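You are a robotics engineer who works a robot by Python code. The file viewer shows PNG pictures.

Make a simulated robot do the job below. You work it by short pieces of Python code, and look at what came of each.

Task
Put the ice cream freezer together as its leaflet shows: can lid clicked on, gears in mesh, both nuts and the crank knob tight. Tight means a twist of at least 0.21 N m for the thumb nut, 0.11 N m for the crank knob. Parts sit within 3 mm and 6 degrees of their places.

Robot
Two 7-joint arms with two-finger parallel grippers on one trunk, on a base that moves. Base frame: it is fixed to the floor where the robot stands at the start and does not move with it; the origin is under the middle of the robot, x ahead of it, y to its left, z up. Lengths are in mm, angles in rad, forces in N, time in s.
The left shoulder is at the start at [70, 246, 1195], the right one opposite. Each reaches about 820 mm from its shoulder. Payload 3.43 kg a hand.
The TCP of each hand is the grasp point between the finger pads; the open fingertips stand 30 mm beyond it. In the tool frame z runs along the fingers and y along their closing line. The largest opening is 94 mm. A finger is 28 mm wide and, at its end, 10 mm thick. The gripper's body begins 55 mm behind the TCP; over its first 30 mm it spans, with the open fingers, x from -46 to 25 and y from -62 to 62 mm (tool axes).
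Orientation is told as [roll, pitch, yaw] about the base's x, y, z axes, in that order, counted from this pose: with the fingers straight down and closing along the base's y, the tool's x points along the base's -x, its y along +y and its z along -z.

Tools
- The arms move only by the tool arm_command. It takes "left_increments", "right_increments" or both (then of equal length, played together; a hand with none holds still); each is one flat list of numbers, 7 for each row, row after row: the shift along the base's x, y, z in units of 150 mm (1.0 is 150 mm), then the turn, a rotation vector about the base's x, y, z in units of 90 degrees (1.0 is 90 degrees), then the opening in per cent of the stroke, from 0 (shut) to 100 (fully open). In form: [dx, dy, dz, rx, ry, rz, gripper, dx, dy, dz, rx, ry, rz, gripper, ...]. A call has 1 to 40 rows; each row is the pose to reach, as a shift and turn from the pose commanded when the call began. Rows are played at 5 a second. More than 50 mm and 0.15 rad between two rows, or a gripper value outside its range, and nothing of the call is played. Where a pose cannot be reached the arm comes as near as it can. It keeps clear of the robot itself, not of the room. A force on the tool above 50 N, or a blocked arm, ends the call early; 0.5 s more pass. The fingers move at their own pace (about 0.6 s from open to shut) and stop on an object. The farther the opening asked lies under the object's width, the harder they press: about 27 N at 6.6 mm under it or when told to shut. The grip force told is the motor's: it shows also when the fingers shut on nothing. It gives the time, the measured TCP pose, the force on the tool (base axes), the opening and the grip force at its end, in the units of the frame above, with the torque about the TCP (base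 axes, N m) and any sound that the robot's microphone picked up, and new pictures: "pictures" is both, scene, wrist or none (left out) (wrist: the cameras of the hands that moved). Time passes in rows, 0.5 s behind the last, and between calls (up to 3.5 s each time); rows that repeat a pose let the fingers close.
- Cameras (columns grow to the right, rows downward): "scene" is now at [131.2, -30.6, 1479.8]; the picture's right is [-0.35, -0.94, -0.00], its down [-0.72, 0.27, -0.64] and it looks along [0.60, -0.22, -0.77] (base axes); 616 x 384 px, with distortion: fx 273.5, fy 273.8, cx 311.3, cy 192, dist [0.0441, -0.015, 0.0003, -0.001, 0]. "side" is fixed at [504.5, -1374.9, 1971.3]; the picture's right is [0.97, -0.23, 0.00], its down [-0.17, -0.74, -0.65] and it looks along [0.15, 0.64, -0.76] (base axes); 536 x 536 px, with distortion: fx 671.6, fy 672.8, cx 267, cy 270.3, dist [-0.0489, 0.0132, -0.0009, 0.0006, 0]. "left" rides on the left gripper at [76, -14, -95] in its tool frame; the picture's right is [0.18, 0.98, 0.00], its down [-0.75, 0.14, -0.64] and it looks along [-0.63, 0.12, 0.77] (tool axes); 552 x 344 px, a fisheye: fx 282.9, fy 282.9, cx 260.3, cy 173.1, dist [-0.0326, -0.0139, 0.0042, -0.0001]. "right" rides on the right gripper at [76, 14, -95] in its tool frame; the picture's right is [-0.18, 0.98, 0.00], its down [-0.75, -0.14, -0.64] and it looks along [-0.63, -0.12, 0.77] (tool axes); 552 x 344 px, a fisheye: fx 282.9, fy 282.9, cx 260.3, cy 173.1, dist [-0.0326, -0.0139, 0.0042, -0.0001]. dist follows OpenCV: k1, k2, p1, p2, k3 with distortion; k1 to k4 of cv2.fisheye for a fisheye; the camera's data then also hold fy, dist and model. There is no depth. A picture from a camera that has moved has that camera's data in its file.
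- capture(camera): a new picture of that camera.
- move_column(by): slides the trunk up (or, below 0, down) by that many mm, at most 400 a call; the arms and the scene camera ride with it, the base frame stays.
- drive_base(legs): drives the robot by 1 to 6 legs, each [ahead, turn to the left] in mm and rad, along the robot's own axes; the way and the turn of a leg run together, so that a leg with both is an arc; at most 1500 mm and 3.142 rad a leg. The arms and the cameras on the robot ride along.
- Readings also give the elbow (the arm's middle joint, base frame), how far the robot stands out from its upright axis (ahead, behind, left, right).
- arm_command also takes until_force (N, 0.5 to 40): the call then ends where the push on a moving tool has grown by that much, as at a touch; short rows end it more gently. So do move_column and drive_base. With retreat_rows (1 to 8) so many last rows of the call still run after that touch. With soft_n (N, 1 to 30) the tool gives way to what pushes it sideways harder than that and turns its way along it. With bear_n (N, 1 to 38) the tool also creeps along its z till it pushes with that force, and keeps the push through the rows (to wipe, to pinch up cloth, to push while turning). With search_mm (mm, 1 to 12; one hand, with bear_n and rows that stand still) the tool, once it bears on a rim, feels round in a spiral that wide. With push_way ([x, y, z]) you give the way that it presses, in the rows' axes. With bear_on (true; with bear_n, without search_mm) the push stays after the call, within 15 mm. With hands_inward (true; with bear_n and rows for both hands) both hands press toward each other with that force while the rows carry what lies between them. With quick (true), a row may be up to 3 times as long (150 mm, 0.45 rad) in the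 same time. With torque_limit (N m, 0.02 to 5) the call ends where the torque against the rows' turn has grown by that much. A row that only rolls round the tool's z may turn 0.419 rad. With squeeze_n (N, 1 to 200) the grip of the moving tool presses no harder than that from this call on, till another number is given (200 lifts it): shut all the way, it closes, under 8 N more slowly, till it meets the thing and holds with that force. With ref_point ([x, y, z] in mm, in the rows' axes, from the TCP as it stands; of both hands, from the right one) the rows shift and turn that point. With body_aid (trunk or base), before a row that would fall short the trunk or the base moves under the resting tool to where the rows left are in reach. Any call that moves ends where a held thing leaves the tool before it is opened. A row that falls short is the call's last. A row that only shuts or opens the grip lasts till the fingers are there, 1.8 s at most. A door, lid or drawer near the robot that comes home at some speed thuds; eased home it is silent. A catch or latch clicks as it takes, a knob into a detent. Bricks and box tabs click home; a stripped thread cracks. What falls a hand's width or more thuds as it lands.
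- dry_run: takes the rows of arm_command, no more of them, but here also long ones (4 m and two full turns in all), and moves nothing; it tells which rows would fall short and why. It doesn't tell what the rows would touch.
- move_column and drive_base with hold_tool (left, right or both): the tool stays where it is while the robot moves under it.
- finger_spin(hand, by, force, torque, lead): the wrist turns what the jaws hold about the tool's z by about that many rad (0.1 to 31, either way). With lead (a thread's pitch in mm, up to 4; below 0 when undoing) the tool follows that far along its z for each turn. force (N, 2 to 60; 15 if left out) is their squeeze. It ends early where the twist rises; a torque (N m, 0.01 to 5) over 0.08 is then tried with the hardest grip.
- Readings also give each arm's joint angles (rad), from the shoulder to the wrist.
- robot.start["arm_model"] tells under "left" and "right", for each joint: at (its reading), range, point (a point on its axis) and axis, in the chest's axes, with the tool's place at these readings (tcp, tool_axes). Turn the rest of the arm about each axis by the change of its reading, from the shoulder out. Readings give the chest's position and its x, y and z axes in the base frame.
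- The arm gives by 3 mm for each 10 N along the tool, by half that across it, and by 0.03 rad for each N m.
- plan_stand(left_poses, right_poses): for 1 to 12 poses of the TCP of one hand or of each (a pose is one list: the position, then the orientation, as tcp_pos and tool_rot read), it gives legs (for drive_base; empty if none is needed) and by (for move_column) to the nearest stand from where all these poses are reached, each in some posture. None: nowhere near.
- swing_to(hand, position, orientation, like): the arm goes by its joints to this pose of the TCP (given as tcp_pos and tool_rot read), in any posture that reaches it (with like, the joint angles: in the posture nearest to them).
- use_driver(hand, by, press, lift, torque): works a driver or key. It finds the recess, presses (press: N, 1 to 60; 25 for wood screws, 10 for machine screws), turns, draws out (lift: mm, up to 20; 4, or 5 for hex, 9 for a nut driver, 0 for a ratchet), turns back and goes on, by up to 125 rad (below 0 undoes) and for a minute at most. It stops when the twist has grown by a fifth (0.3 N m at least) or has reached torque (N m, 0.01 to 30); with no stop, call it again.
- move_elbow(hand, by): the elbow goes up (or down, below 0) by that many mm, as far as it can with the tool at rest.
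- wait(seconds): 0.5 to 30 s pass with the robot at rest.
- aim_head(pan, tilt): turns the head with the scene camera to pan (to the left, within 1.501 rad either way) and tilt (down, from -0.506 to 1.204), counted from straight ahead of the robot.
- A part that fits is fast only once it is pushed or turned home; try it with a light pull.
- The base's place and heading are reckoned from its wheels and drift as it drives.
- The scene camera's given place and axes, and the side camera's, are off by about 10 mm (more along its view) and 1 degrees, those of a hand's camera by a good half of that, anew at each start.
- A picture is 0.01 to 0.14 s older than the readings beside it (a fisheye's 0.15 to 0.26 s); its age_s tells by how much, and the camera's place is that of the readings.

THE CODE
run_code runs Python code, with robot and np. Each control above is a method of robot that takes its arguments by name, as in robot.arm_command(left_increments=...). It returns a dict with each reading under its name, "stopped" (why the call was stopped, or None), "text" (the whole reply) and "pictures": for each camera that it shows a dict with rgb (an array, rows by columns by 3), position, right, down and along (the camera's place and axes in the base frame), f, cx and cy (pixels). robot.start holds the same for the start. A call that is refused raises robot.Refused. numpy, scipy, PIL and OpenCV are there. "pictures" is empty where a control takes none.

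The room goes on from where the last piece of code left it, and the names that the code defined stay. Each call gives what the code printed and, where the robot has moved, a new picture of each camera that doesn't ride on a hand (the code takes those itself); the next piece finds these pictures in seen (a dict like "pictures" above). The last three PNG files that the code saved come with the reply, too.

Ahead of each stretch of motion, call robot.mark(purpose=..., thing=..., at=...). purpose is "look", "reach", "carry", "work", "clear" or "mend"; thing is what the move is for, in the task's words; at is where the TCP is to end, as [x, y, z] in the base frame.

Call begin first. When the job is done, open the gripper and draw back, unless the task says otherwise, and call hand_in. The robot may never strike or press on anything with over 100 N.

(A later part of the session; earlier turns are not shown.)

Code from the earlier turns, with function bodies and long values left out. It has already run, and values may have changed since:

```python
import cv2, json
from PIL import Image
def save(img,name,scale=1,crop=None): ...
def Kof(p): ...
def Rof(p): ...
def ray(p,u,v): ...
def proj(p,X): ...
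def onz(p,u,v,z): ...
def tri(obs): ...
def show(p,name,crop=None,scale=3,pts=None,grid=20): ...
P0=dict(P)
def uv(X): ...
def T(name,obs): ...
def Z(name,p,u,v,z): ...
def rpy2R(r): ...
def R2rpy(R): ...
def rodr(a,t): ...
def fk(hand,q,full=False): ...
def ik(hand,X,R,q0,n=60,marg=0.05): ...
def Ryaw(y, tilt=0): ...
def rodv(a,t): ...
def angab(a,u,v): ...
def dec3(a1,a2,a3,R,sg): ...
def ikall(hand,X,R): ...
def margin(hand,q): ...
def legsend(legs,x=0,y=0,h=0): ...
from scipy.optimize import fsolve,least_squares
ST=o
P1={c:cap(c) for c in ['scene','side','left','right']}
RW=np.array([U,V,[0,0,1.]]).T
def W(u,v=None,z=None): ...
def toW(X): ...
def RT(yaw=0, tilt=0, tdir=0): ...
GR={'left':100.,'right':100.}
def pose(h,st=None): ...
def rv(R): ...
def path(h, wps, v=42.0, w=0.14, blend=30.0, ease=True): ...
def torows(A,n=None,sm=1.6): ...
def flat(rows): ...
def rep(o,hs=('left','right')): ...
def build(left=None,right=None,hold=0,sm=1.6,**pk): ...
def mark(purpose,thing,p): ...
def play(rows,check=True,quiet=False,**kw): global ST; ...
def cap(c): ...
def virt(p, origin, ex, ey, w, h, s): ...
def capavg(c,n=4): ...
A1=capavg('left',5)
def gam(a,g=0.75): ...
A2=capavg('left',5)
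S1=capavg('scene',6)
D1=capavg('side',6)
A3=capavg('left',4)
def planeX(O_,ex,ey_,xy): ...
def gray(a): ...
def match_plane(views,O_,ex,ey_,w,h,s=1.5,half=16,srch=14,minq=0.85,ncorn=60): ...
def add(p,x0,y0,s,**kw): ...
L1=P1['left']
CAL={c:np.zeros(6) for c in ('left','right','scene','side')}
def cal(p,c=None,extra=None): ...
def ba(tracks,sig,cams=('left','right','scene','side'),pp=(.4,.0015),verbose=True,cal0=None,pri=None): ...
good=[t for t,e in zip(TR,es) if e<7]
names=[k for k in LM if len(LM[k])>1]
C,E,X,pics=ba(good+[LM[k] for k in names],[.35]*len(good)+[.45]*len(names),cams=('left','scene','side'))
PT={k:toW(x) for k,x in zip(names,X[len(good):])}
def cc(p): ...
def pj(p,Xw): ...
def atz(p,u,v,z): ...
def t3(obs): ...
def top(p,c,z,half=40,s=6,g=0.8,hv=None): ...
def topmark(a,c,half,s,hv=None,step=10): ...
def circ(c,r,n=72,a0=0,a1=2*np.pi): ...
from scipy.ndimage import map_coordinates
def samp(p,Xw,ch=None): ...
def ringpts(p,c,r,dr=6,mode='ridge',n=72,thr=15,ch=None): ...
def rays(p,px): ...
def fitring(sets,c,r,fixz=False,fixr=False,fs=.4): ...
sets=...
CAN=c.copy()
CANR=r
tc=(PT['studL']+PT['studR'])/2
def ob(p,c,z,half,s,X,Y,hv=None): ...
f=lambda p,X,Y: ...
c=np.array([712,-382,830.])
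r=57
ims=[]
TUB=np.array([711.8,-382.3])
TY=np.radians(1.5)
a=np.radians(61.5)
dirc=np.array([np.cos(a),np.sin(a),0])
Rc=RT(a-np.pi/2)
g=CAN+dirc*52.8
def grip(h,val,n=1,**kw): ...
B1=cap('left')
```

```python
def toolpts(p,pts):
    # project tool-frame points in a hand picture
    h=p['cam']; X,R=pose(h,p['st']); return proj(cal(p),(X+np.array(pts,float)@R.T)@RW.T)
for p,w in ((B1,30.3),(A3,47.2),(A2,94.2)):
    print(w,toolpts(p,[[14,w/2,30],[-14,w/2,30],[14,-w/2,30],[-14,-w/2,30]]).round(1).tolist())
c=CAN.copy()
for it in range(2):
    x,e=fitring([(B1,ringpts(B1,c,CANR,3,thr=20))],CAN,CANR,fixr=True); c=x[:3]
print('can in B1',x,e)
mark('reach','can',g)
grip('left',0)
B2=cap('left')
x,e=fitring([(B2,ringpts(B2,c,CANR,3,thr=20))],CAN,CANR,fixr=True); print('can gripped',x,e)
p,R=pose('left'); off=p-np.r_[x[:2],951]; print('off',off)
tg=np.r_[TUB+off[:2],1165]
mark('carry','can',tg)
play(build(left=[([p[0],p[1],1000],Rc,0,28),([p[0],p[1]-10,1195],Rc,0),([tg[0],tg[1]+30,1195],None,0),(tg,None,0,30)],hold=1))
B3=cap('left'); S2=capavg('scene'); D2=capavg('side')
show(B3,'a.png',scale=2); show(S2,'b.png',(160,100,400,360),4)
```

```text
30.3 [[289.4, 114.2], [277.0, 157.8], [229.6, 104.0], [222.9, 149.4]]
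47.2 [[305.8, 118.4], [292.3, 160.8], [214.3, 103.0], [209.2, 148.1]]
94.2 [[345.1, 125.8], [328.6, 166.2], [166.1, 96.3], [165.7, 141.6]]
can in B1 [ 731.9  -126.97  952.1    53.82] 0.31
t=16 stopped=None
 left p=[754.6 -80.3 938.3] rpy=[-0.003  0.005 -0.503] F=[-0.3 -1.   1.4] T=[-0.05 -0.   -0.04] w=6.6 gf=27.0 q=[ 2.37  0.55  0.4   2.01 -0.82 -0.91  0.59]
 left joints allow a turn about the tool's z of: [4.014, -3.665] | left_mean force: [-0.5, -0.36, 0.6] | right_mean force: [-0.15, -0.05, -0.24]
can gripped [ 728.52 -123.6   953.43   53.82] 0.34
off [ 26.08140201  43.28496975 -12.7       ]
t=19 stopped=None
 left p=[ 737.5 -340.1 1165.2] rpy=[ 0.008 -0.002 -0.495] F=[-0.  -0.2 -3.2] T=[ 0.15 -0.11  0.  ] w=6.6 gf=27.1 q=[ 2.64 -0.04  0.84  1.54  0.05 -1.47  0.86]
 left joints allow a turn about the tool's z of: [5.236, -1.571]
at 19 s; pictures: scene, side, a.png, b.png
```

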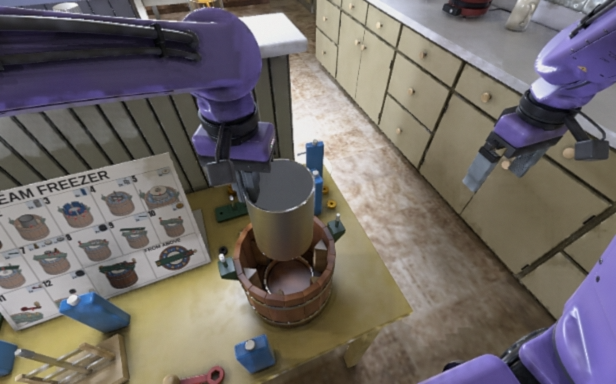

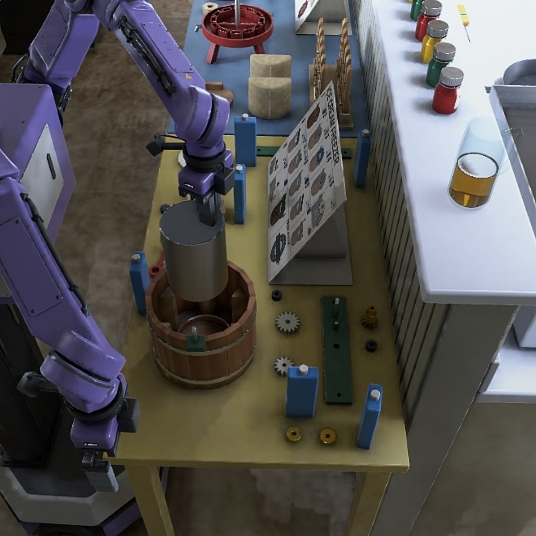

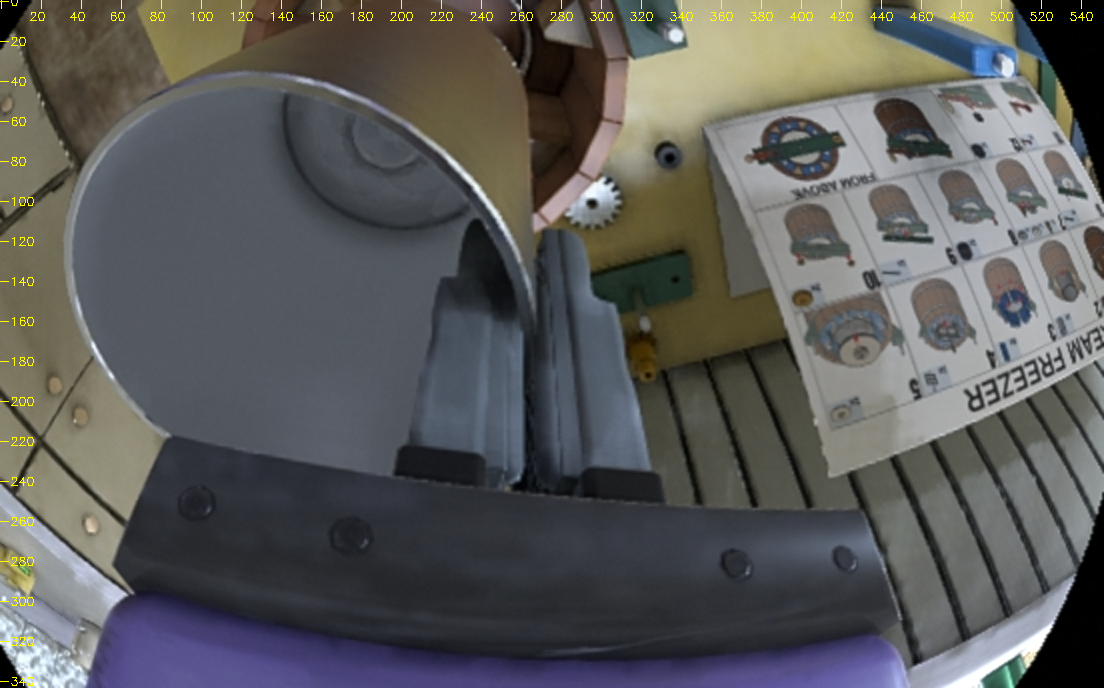

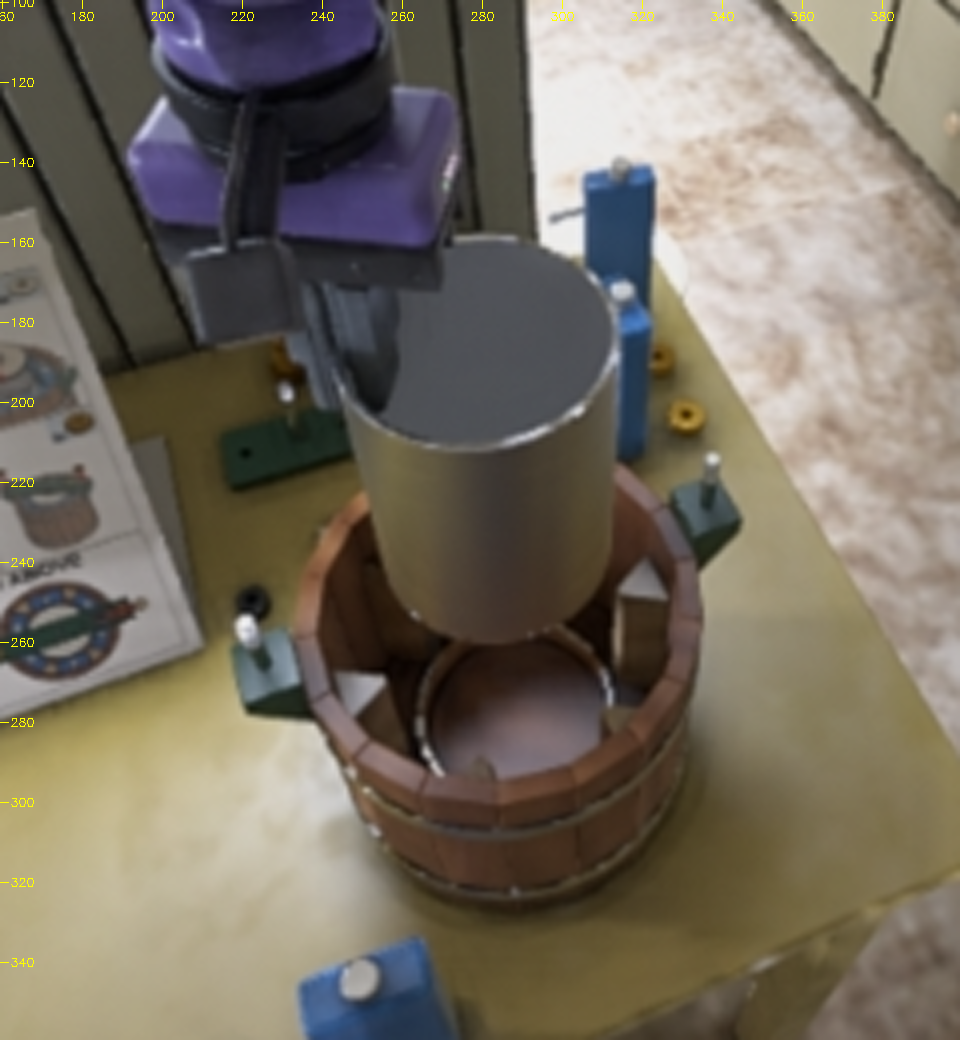

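```python
p,R=pose('left'); c0=p-off
for pic in (S2,D2):
    pic['extra']=None
sets=[(q,ringpts(q,c0,CANR,5,thr=12)) for q in (S2,D2)]
print(c0,fitring(sets,c0,CANR),[len(s[1]) for s in sets])
print('hand',fitring([(B3,ringpts(B3,c0+[0,0,2],CANR,4,thr=15))],c0,CANR,fixr=True))
pts=np.vstack([circ(c0,55,48),circ(c0-[0,0,148],55,48),circ([*TUB,836],60,48)])
show(S2,'a.png',(220,140,340,310),7,pts=pj(S2,pts)); show(D2,'b.png',(140,190,260,350),7,pts=pj(D2,pts))
show(B3,'c.png',(20,0,320,250),4,pts=pj(B3,np.vstack([pts,circ(c0-[0,0,145],52.5,48),circ(c0-[0,0,135],12,24)])))
```

```text
[ 711.41918579 -383.38809086 1177.9       ] (array([ 711.01, -385.06, 1177.16,   54.44]), 0.36) [42, 25]
hand (array([ 713.13, -383.54, 1177.73,   53.82]), 0.11)
at 19 s; pictures: a.png, b.png, c.png
```

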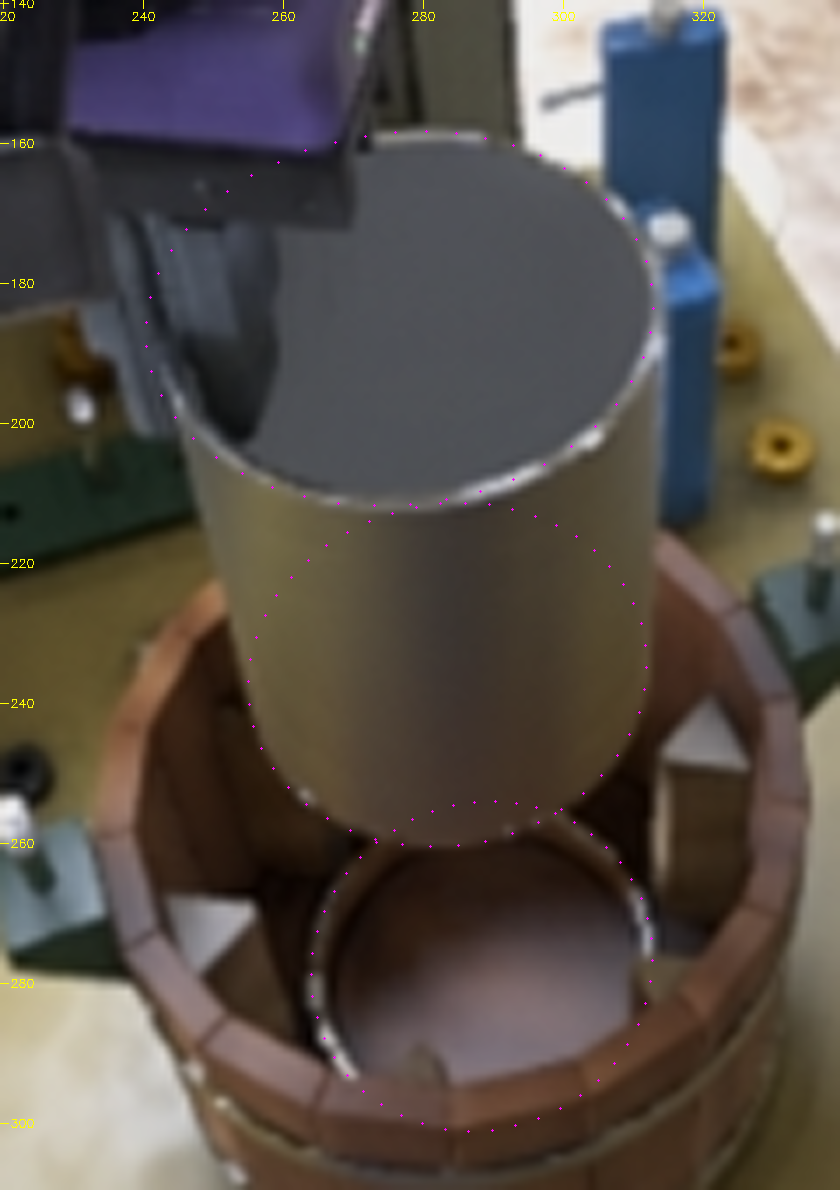

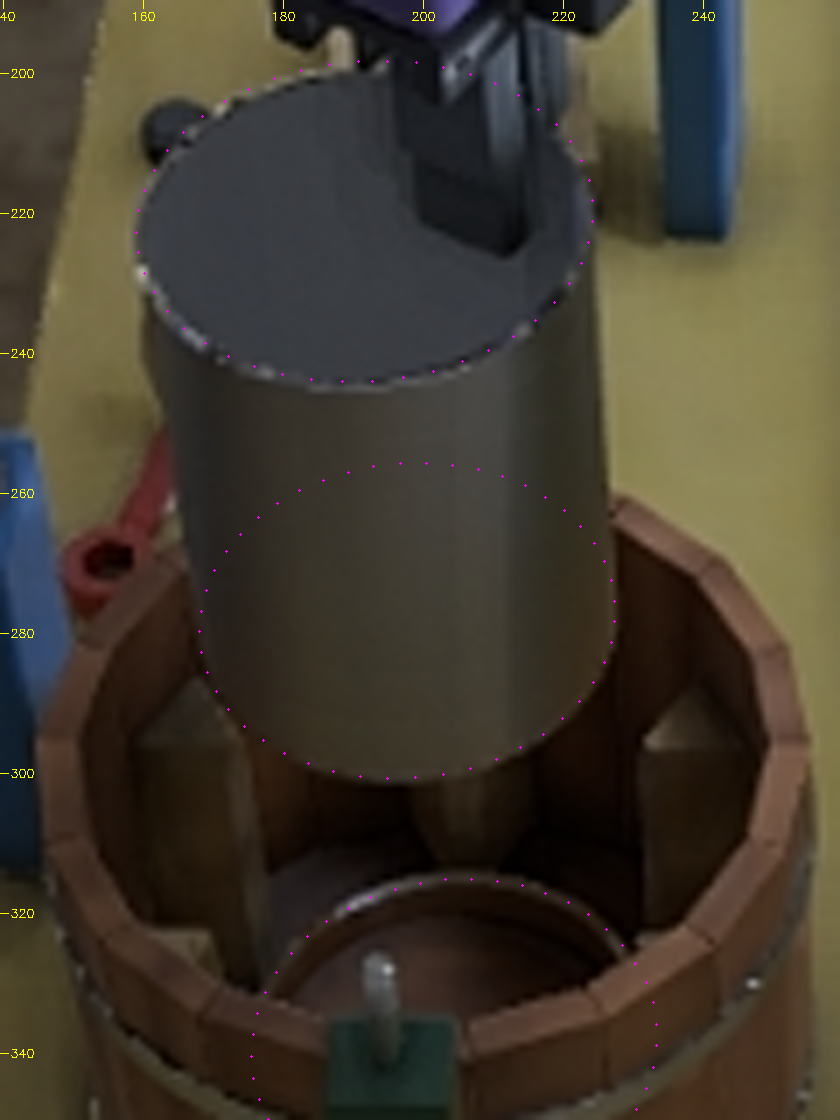

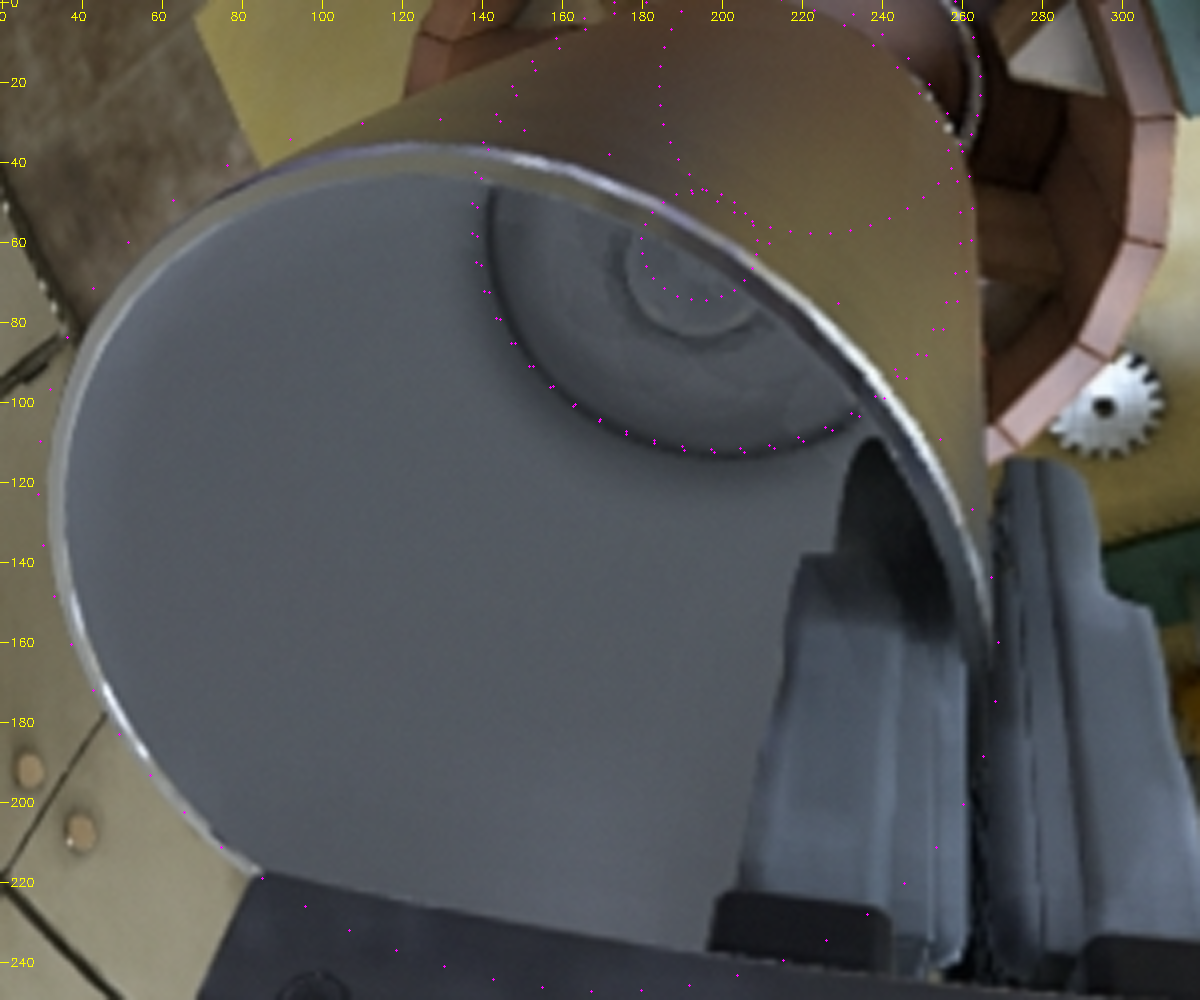

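```python
tg=np.r_[TUB+off[:2]+[0,.5],984]
mark('carry','can',[tg[0],tg[1],950])
play(build(left=[(tg,Rc,0,30)]))
def line(h,d,step=4.,rot=None,g=None,hold=0):
    d=np.array(d,float); rot=np.zeros(3) if rot is None else np.array(rot,float)
    n=max(int(np.ceil(max(np.linalg.norm(d)/step,np.linalg.norm(rot)/.14))),1); s=np.r_[np.arange(1,n+1)/n,np.ones(hold)]
    return {h:np.c_[np.outer(s,d),np.outer(s,rot),np.full(len(s),GR[h] if g is None else g)]}
p,R=pose('left')
play(line('left',[tg[0]-p[0],tg[1]-p[1],942-p[2]],4),until_force=5)
```

```text
t=22 stopped=None
 left p=[ 736.7 -338.5  983.4] rpy=[-0.004  0.002 -0.501] F=[-0.3  0.2 -3.3] T=[ 0.17 -0.07  0.  ] w=6.6 gf=27.0 q=[ 2.37 -0.17  0.7   1.67 -0.24 -0.96  0.76]
 left joints allow a turn about the tool's z of: [4.887, -0.524]
t=23 stopped=stopped in row 5 (left hand): the force on the tool changed by as much as was asked; the commanded pose now lies on the row's line, as far along as the tool got
 left p=[ 740.1 -338.   973.6] rpy=[-0.004  0.004 -0.503] F=[-0.3 -0.1 -3.2] T=[ 0.23 -0.14 -0.02] w=6.6 gf=27.2 q=[ 2.35 -0.18  0.69  1.67 -0.25 -0.94  0.75]
 left joints allow a turn about the tool's z of: [4.538, -0.349] | stopped in row 5 (left hand): the force on the tool changed by as much as was asked; the commanded pose now lies on the row's line, as far along as the tool got
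at 23 s; pictures: scene, side
```

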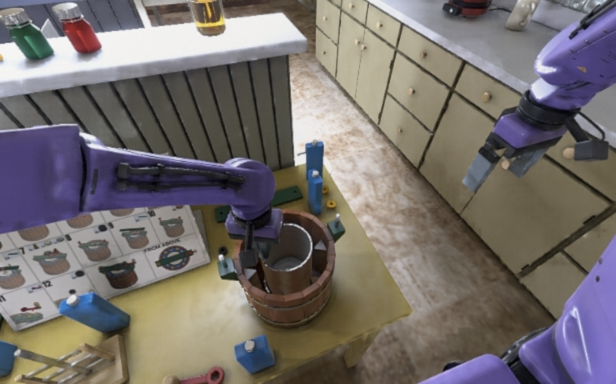

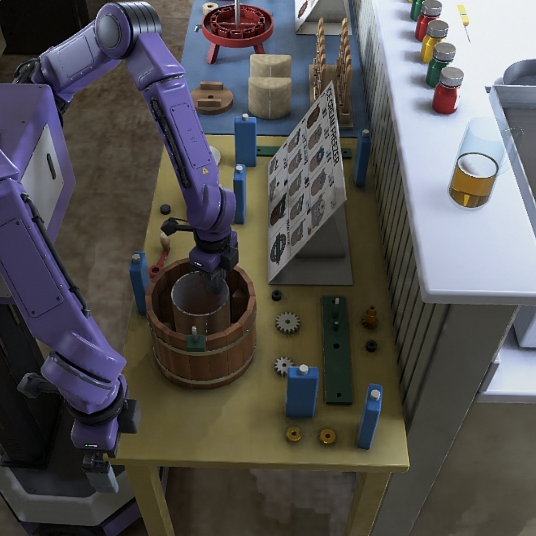

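```python
B4=capavg('left',3); S3=capavg('scene'); D3=capavg('side')
p,R=pose('left'); c0=p-off
sets=[(q,ringpts(q,c0,CANR,4,thr=12)) for q in (S3,D3)]
print(c0,fitring(sets,c0,CANR),[len(s[1]) for s in sets],[fitring([s],c0,CANR,True,True) for s in sets])
print('hand',fitring([(B4,ringpts(B4,c0+[0,0,2],CANR,4,thr=15))],c0,CANR,fixr=True))
def tubverts(c,y,r=106.3,z=974.3): a=y+np.arange(18)*np.pi/9; return np.c_[c[0]+r*np.cos(a),c[1]+r*np.sin(a),np.full(18,z)]
pts=np.vstack([circ(c0,CANR,48),tubverts(TUB,TY),tubverts(TUB,TY,96)])
show(B4,'a.png',scale=2.5,pts=pj(B4,pts)); show(S3,'b.png',(220,190,350,330),7,pts=pj(S3,pts))
print(fitring([(q,ringpts(q,[*TUB,836],60,5,thr=14)) for q in (S1,D1,L1,B3)],[*TUB,836],60))
```

```text
[ 714.06387882 -381.24902593  986.3       ] (array([ 712.26, -383.13,  986.24,   53.93]), 0.31) [40, 53] [(array([ 711.82, -383.49,  986.3 ,   53.82]), 0.23), (array([ 712.48, -383.03,  986.3 ,   53.82]), 0.31)]
hand (array([ 715.8 , -380.18,  988.81,   53.82]), 0.59)
(array([ 711.26, -381.75,  837.27,   58.54]), 0.33)
at 23 s; pictures: a.png, b.png
```

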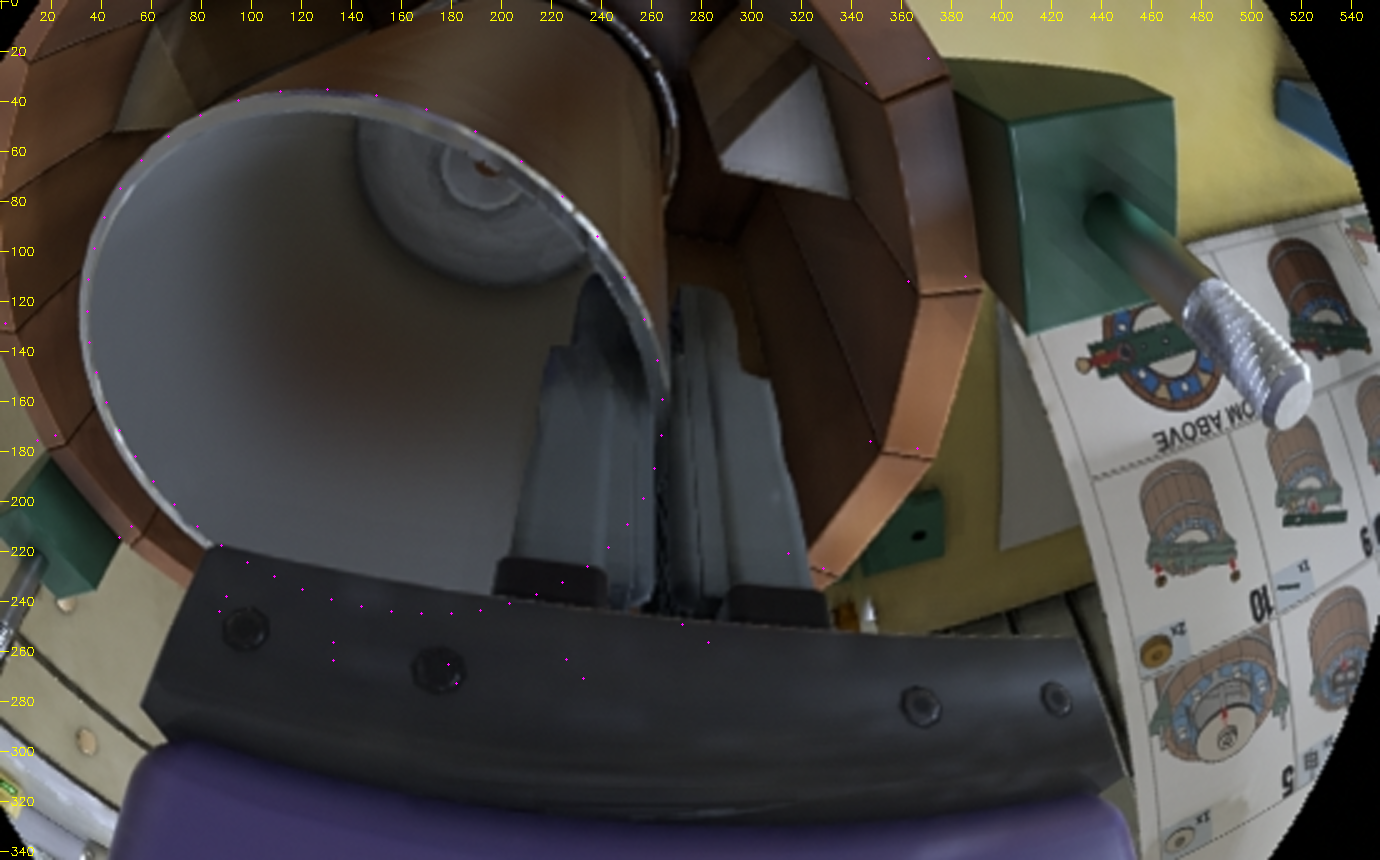

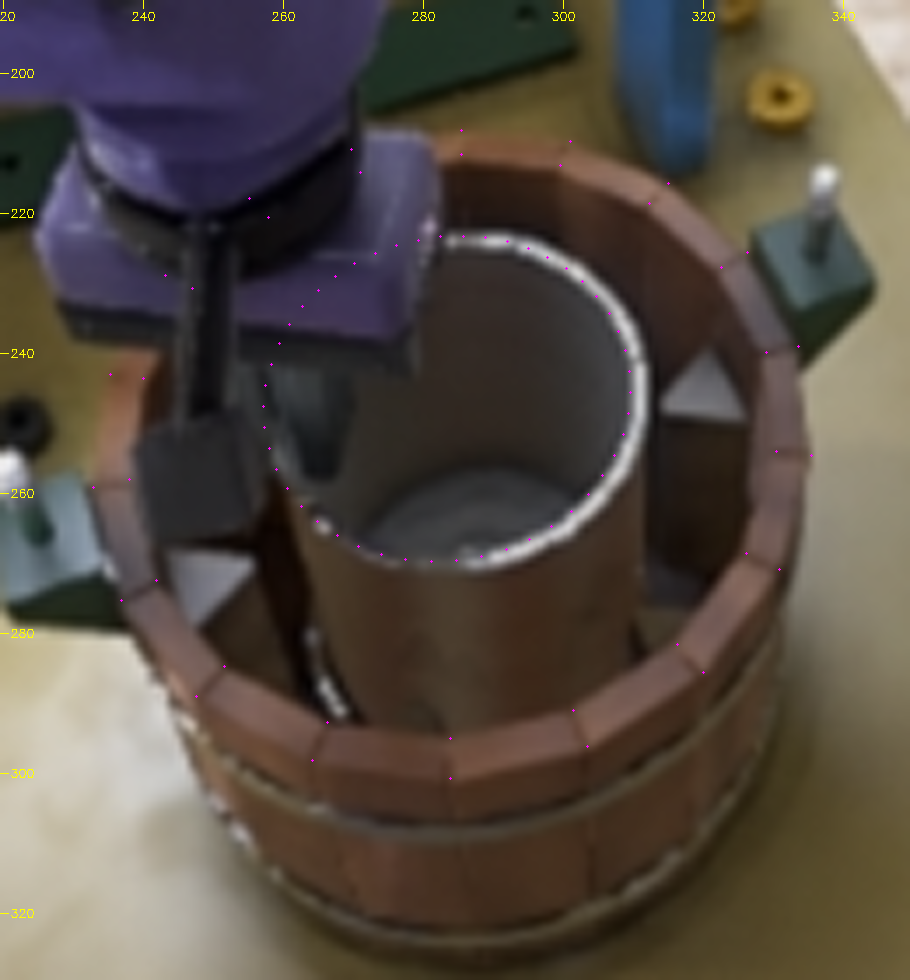

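```python
r=np.array([[-.8,2.2,0.5,0,0,0,0]]+[[-.8,2.2,-3*k,0,0,0,0] for k in range(1,11)],float)
play({'left':r},until_force=7)
```

```text
t=25 stopped=stopped in row 9 (left hand): the force on the tool changed by as much as was asked; the commanded pose now lies on the row's line, as far along as the tool got
 left p=[ 737.2 -336.1  959.1] rpy=[-0.005  0.002 -0.5  ] F=[ 0.  -0.5 -3.1] T=[ 0.14 -0.13  0.02] w=6.6 gf=26.4 q=[ 2.33 -0.2   0.66  1.67 -0.27 -0.89  0.74]
 left joints allow a turn about the tool's z of: [4.538, -0.349] | stopped in row 9 (left hand): the force on the tool changed by as much as was asked; the commanded pose now lies on the row's line, as far along as the tool got
at 25 s; pictures: scene, side
```

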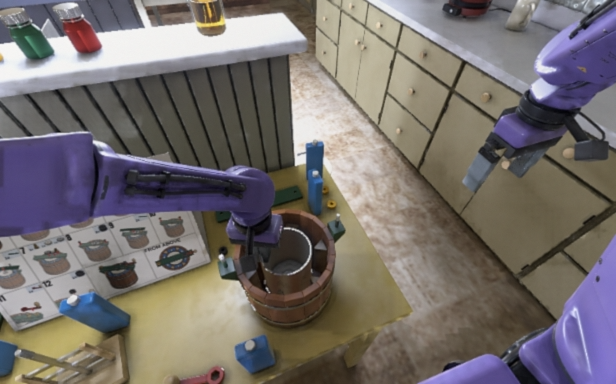

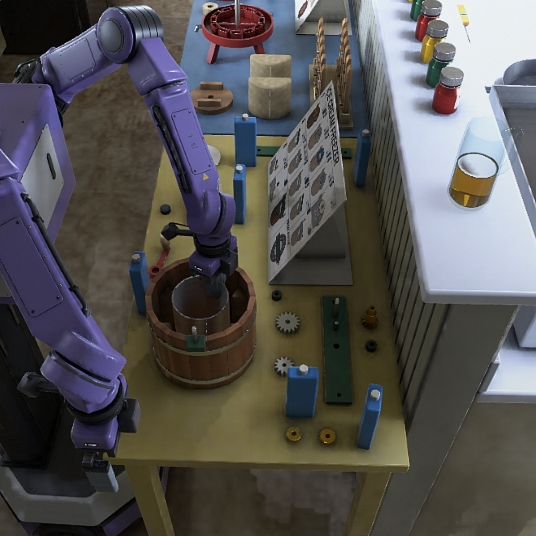

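```python
play(line('left',[0,0,-2],1,hold=2),check=False)
```

```text
t=26 stopped=None
 left p=[ 736.8 -335.9  959.1] rpy=[-0.007  0.    -0.499] F=[1.4 0.5 3.5] T=[ 0.14 -0.14  0.04] w=6.6 gf=27.1 q=[ 2.33 -0.2   0.66  1.68 -0.27 -0.89  0.74]
 left joints allow a turn about the tool's z of: [4.538, -0.349] | left_mean force: [1.17, -1.06, 2.31] | right_mean force: [-0.17, -0.1, -0.09]
at 26 s; pictures: scene, side
```

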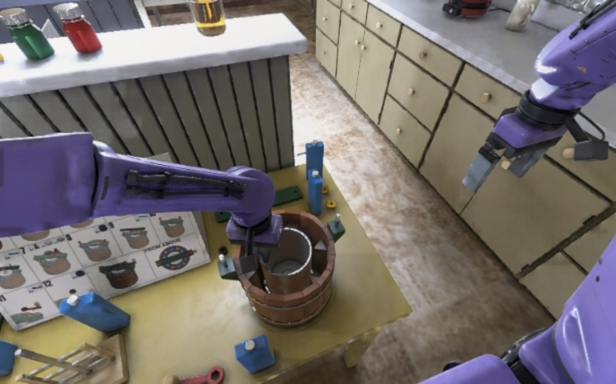

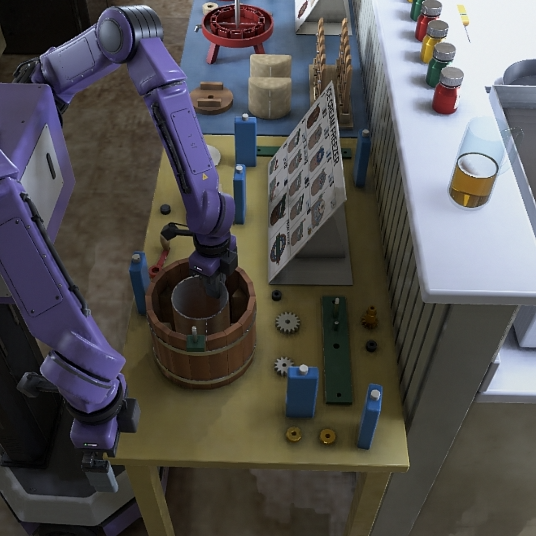

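```python
p,R=pose('left')
mark('clear','can',[p[0],p[1],1080])
grip('left',24,quiet=True)
c2=PT['cap2']; Rk=RT(np.radians(-30))
mark('reach','ice pack',[c2[0],c2[1],983])
play(build(left=[([p[0],p[1],1030],None,24,25),([p[0],p[1],1090],None,30),([c2[0],c2[1]-60,1085],Rk,36),([c2[0],c2[1],1040],Rk,36,30)]))
C1=capavg('left',3); S4=capavg('scene'); D4=capavg('side')
c0=np.r_[TUB,971.5]
sets=[(q,ringpts(q,c0,CANR,4,thr=12)) for q in (S4,D4)]
print(fitring(sets,c0,CANR),[len(s[1]) for s in sets])
show(C1,'a.png',scale=2.5,pts=pj(C1,circ(c2,8,16)))
```

```text
t=32 stopped=None
 left p=[ 762.7   14.6 1037.3] rpy=[ 0.    -0.003 -0.519] F=[-0.2 -0.8 -1.1] T=[ 0.01 -0.01 -0.01] w=33.1 gf=0.0 q=[ 2.74  0.7   0.17  1.98 -0.56 -1.17  0.29]
 left joints allow a turn about the tool's z of: [3.665, -3.84]
(array([ 710.45, -381.47,  971.41,   53.56]), 0.28) [72, 72]
at 32 s; pictures: scene, side, a.png
```

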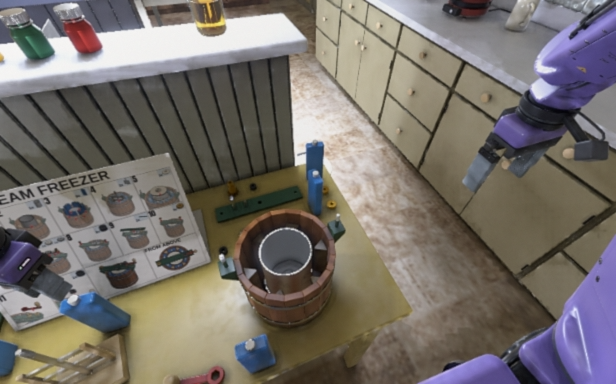

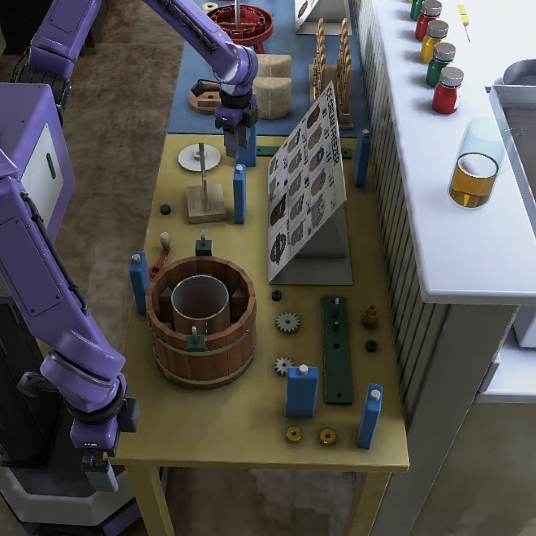

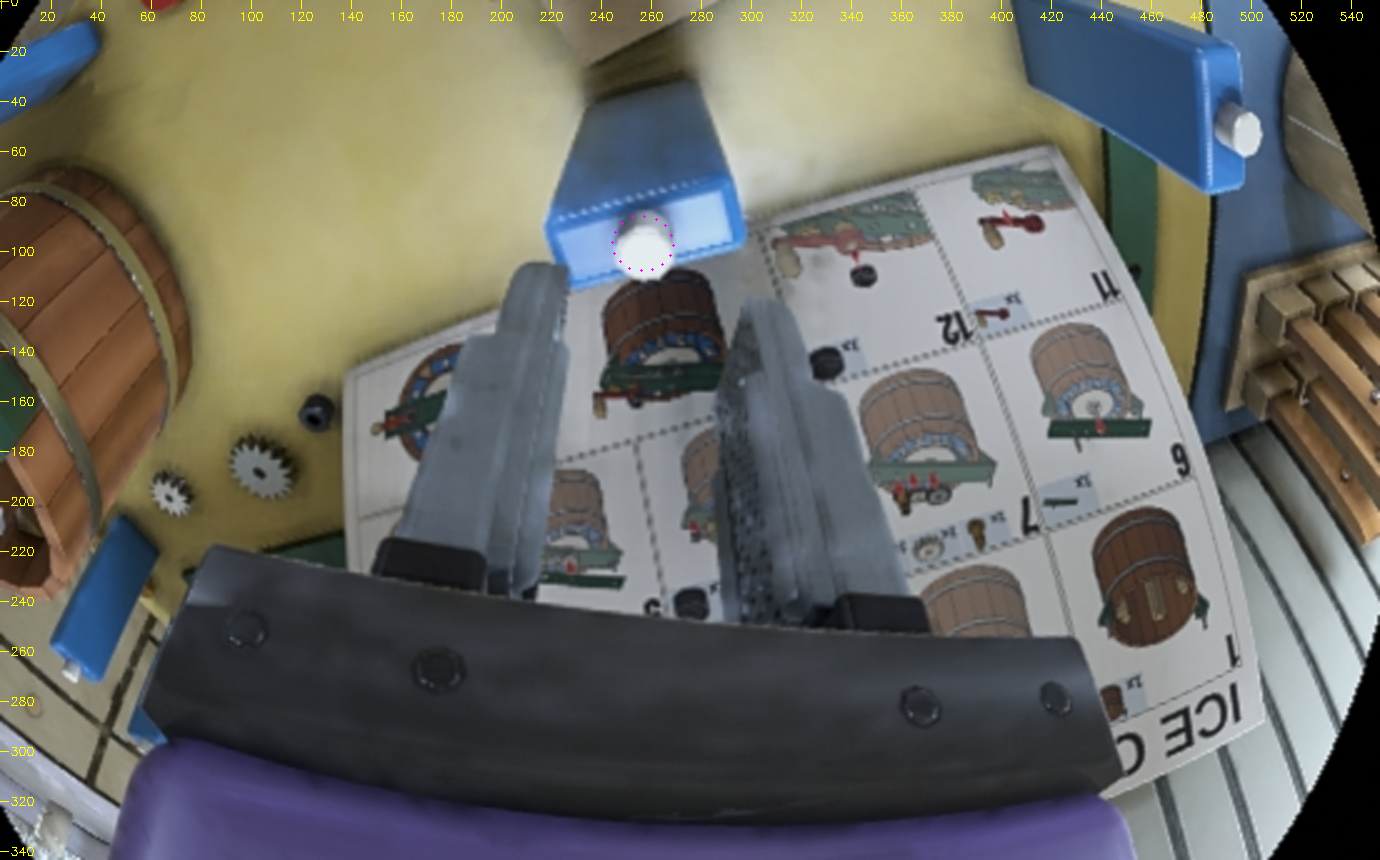

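```python
def strip(ps,crop,s):
    out=[]
    for p in ps:
        show(dict(rgb=gam(p['rgb'])),'tmp.png',crop,s,grid=10); out.append(np.array(Image.open('tmp.png')))
    return out
import os
a=strip([A2],(100,85,400,185),4.5)+strip([A3,C1],(100,85,400,185),4.5)
Image.fromarray(np.vstack(a)).save('a.png')
a=strip([B3,B1],(170,85,370,185),6)
Image.fromarray(np.vstack(a)).save('b.png'); os.remove('tmp.png')
```

```text
at 32 s; pictures: a.png, b.png
```

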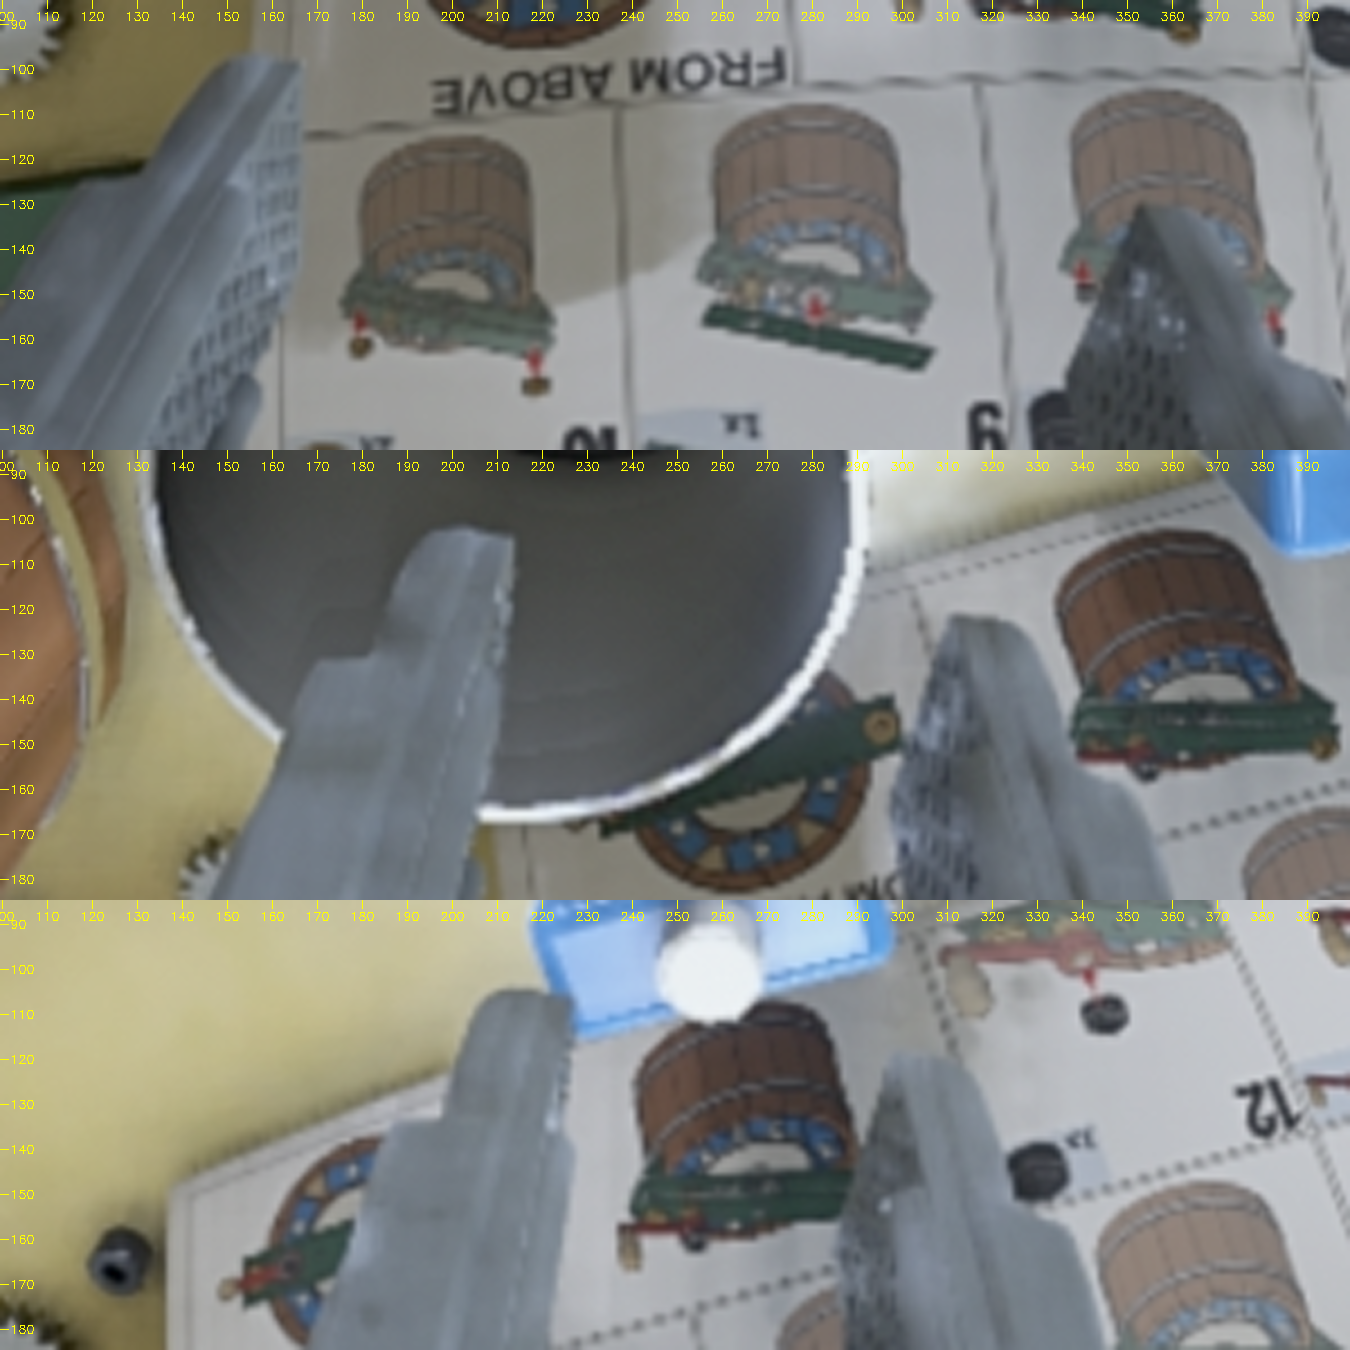

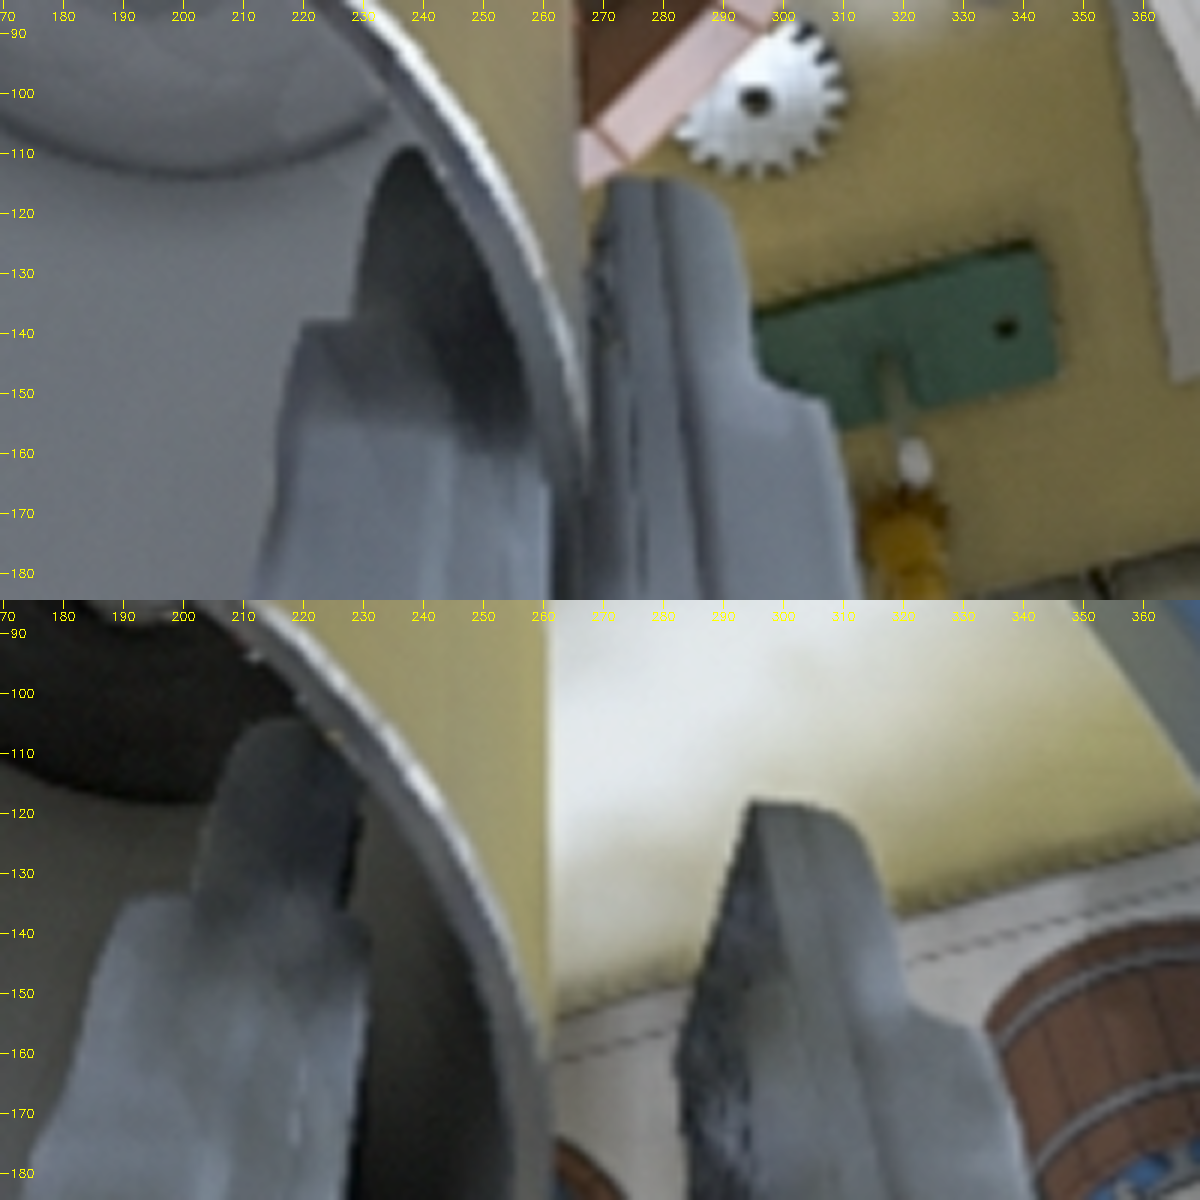

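```python
FING={'left':[],'right':[]}
def addf(p,w,**kw):
    for k,px in kw.items(): FING[p['cam']].append((p,w,k,px))
addf(A2,94.2,tl=(166.2,98.3),tr=(353.5,130.3),sl=(118.4,125.2),sr=(396.2,168.5))
addf(A3,47.2,tl=(213.7,104.1),tr=(311.1,121.4),sl=(169.7,130.7),sr=(350.6,159.2))
addf(C1,33.1,tl=(226.8,105.6),tr=(297.3,118.5),sl=(186.6,134.1),sr=(336.8,156.5))
addf(B3,6.6,sl=(219.8,138.3),sr=(307.5,151.0),tr=(270.7,114))
addf(B1,30.3,sl=(190.3,134.7),sr=(333.3,156),tr=(294.8,117.8))
# nominal mounts, from the pictures' own data
def mount(p):
    X,R=pose(p['cam'],p['st']); return R.T@(toW(p['position'])-X),Rof(p)@RW@R
for p in (A1,A2,A3,C1): print(*[x.round(4).tolist() for x in mount(p)])
```

```text
[76.814, -13.6534, -95.0399] [[0.1827, 0.9832, -0.0017], [-0.7538, 0.139, -0.6422], [-0.6312, 0.1186, 0.7665]]
[77.1669, -14.0365, -95.4114] [[0.1835, 0.983, 0.0004], [-0.7546, 0.1412, -0.6408], [-0.63, 0.1173, 0.7677]]
[77.7951, -15.6798, -95.9558] [[0.185, 0.9827, 0.0004], [-0.7545, 0.1423, -0.6407], [-0.6297, 0.1183, 0.7678]]
[75.9041, -16.25, -94.4281] [[0.1843, 0.9829, 0.0008], [-0.7532, 0.1417, -0.6424], [-0.6315, 0.1178, 0.7664]]
at 32 s; pictures: none, as the robot has not moved
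```

```python
r=robot.capture(camera='left'); print(r['text']); print(list(r.keys()))
print(ST['left_tcp_pos'],ST['left_tool_rot'],ST['time_s'])
print(r['pictures']['left']['position'],C1['position'],r['pictures']['left']['along'],C1['along'])
print(np.abs(r['pictures']['left']['rgb'].astype(int)-C1['rgb']).mean())
```

```text
taken
['stopped', 'text', 'taken', 'pictures']
[741.6, -178.9, 1037.3] [0.0, -0.003, -0.775] 31.7
[ 675.8 -137.2 1131.5] [ 675.8 -137.2 1131.5] [ 0.5352 -0.3593 -0.7645] [ 0.5352 -0.3593 -0.7645]
6.288412116616111
at 32 s; pictures: none, as the robot has not moved
```

```python
o=robot.wait(seconds=0.5); rep(o,['left']); 
p=cap('left'); p['st']=o; print(*[x.round(4).tolist() for x in mount(p)]); print(p['position'],p['along'])
print(np.abs(p['rgb'].astype(int)-C1['rgb']).mean(),cv2.phaseCorrelate(gray(p['rgb'])[20:100,200:480],gray(C1['rgb'])[20:100,200:480]))
for h in ('left','right'):
    p=robot.start['pictures'].get(h) or P0[h]; X,R=pose(h,robot.start); print(h,(R.T@(toW(p['position'])-X)).round(2),(Rof(p)@RW@R).round(4).tolist())
    p=P1[h]
```

```text
t=32 stopped=None
 left p=[ 762.6   14.3 1037.4] rpy=[ 0.    -0.003 -0.519] F=[-0.5  0.8  0.4] T=[-0.01  0.01  0.  ] w=33.1 gf=0.1 q=[ 2.74  0.7   0.17  1.98 -0.56 -1.17  0.29]
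 left_mean force: [0.24, 0.01, -0.1] | right_mean force: [-0.12, -0.05, -0.12]
[75.7627, -16.2514, -94.4277] [[0.1841, 0.9829, 0.0008], [-0.7533, 0.1416, -0.6422], [-0.6314, 0.1176, 0.7665]]
[ 675.7 -137.6 1131.6] [ 0.535  -0.3593 -0.7646]
3.2424288703516457 ((-0.4317516487234059, -0.2757599824758685), 0.9977904994454648)
left [ 78.09 -15.78 -93.69] [[0.1846, 0.9828, 0.0003], [-0.7534, 0.1417, -0.6421], [-0.6311, 0.1183, 0.7666]]
right [ 77.89  12.78 -95.1 ] [[-0.1837, 0.983, -0.0008], [-0.7534, -0.1413, -0.6422], [-0.6314, -0.1173, 0.7665]]
at 32 s; pictures: scene, side
```

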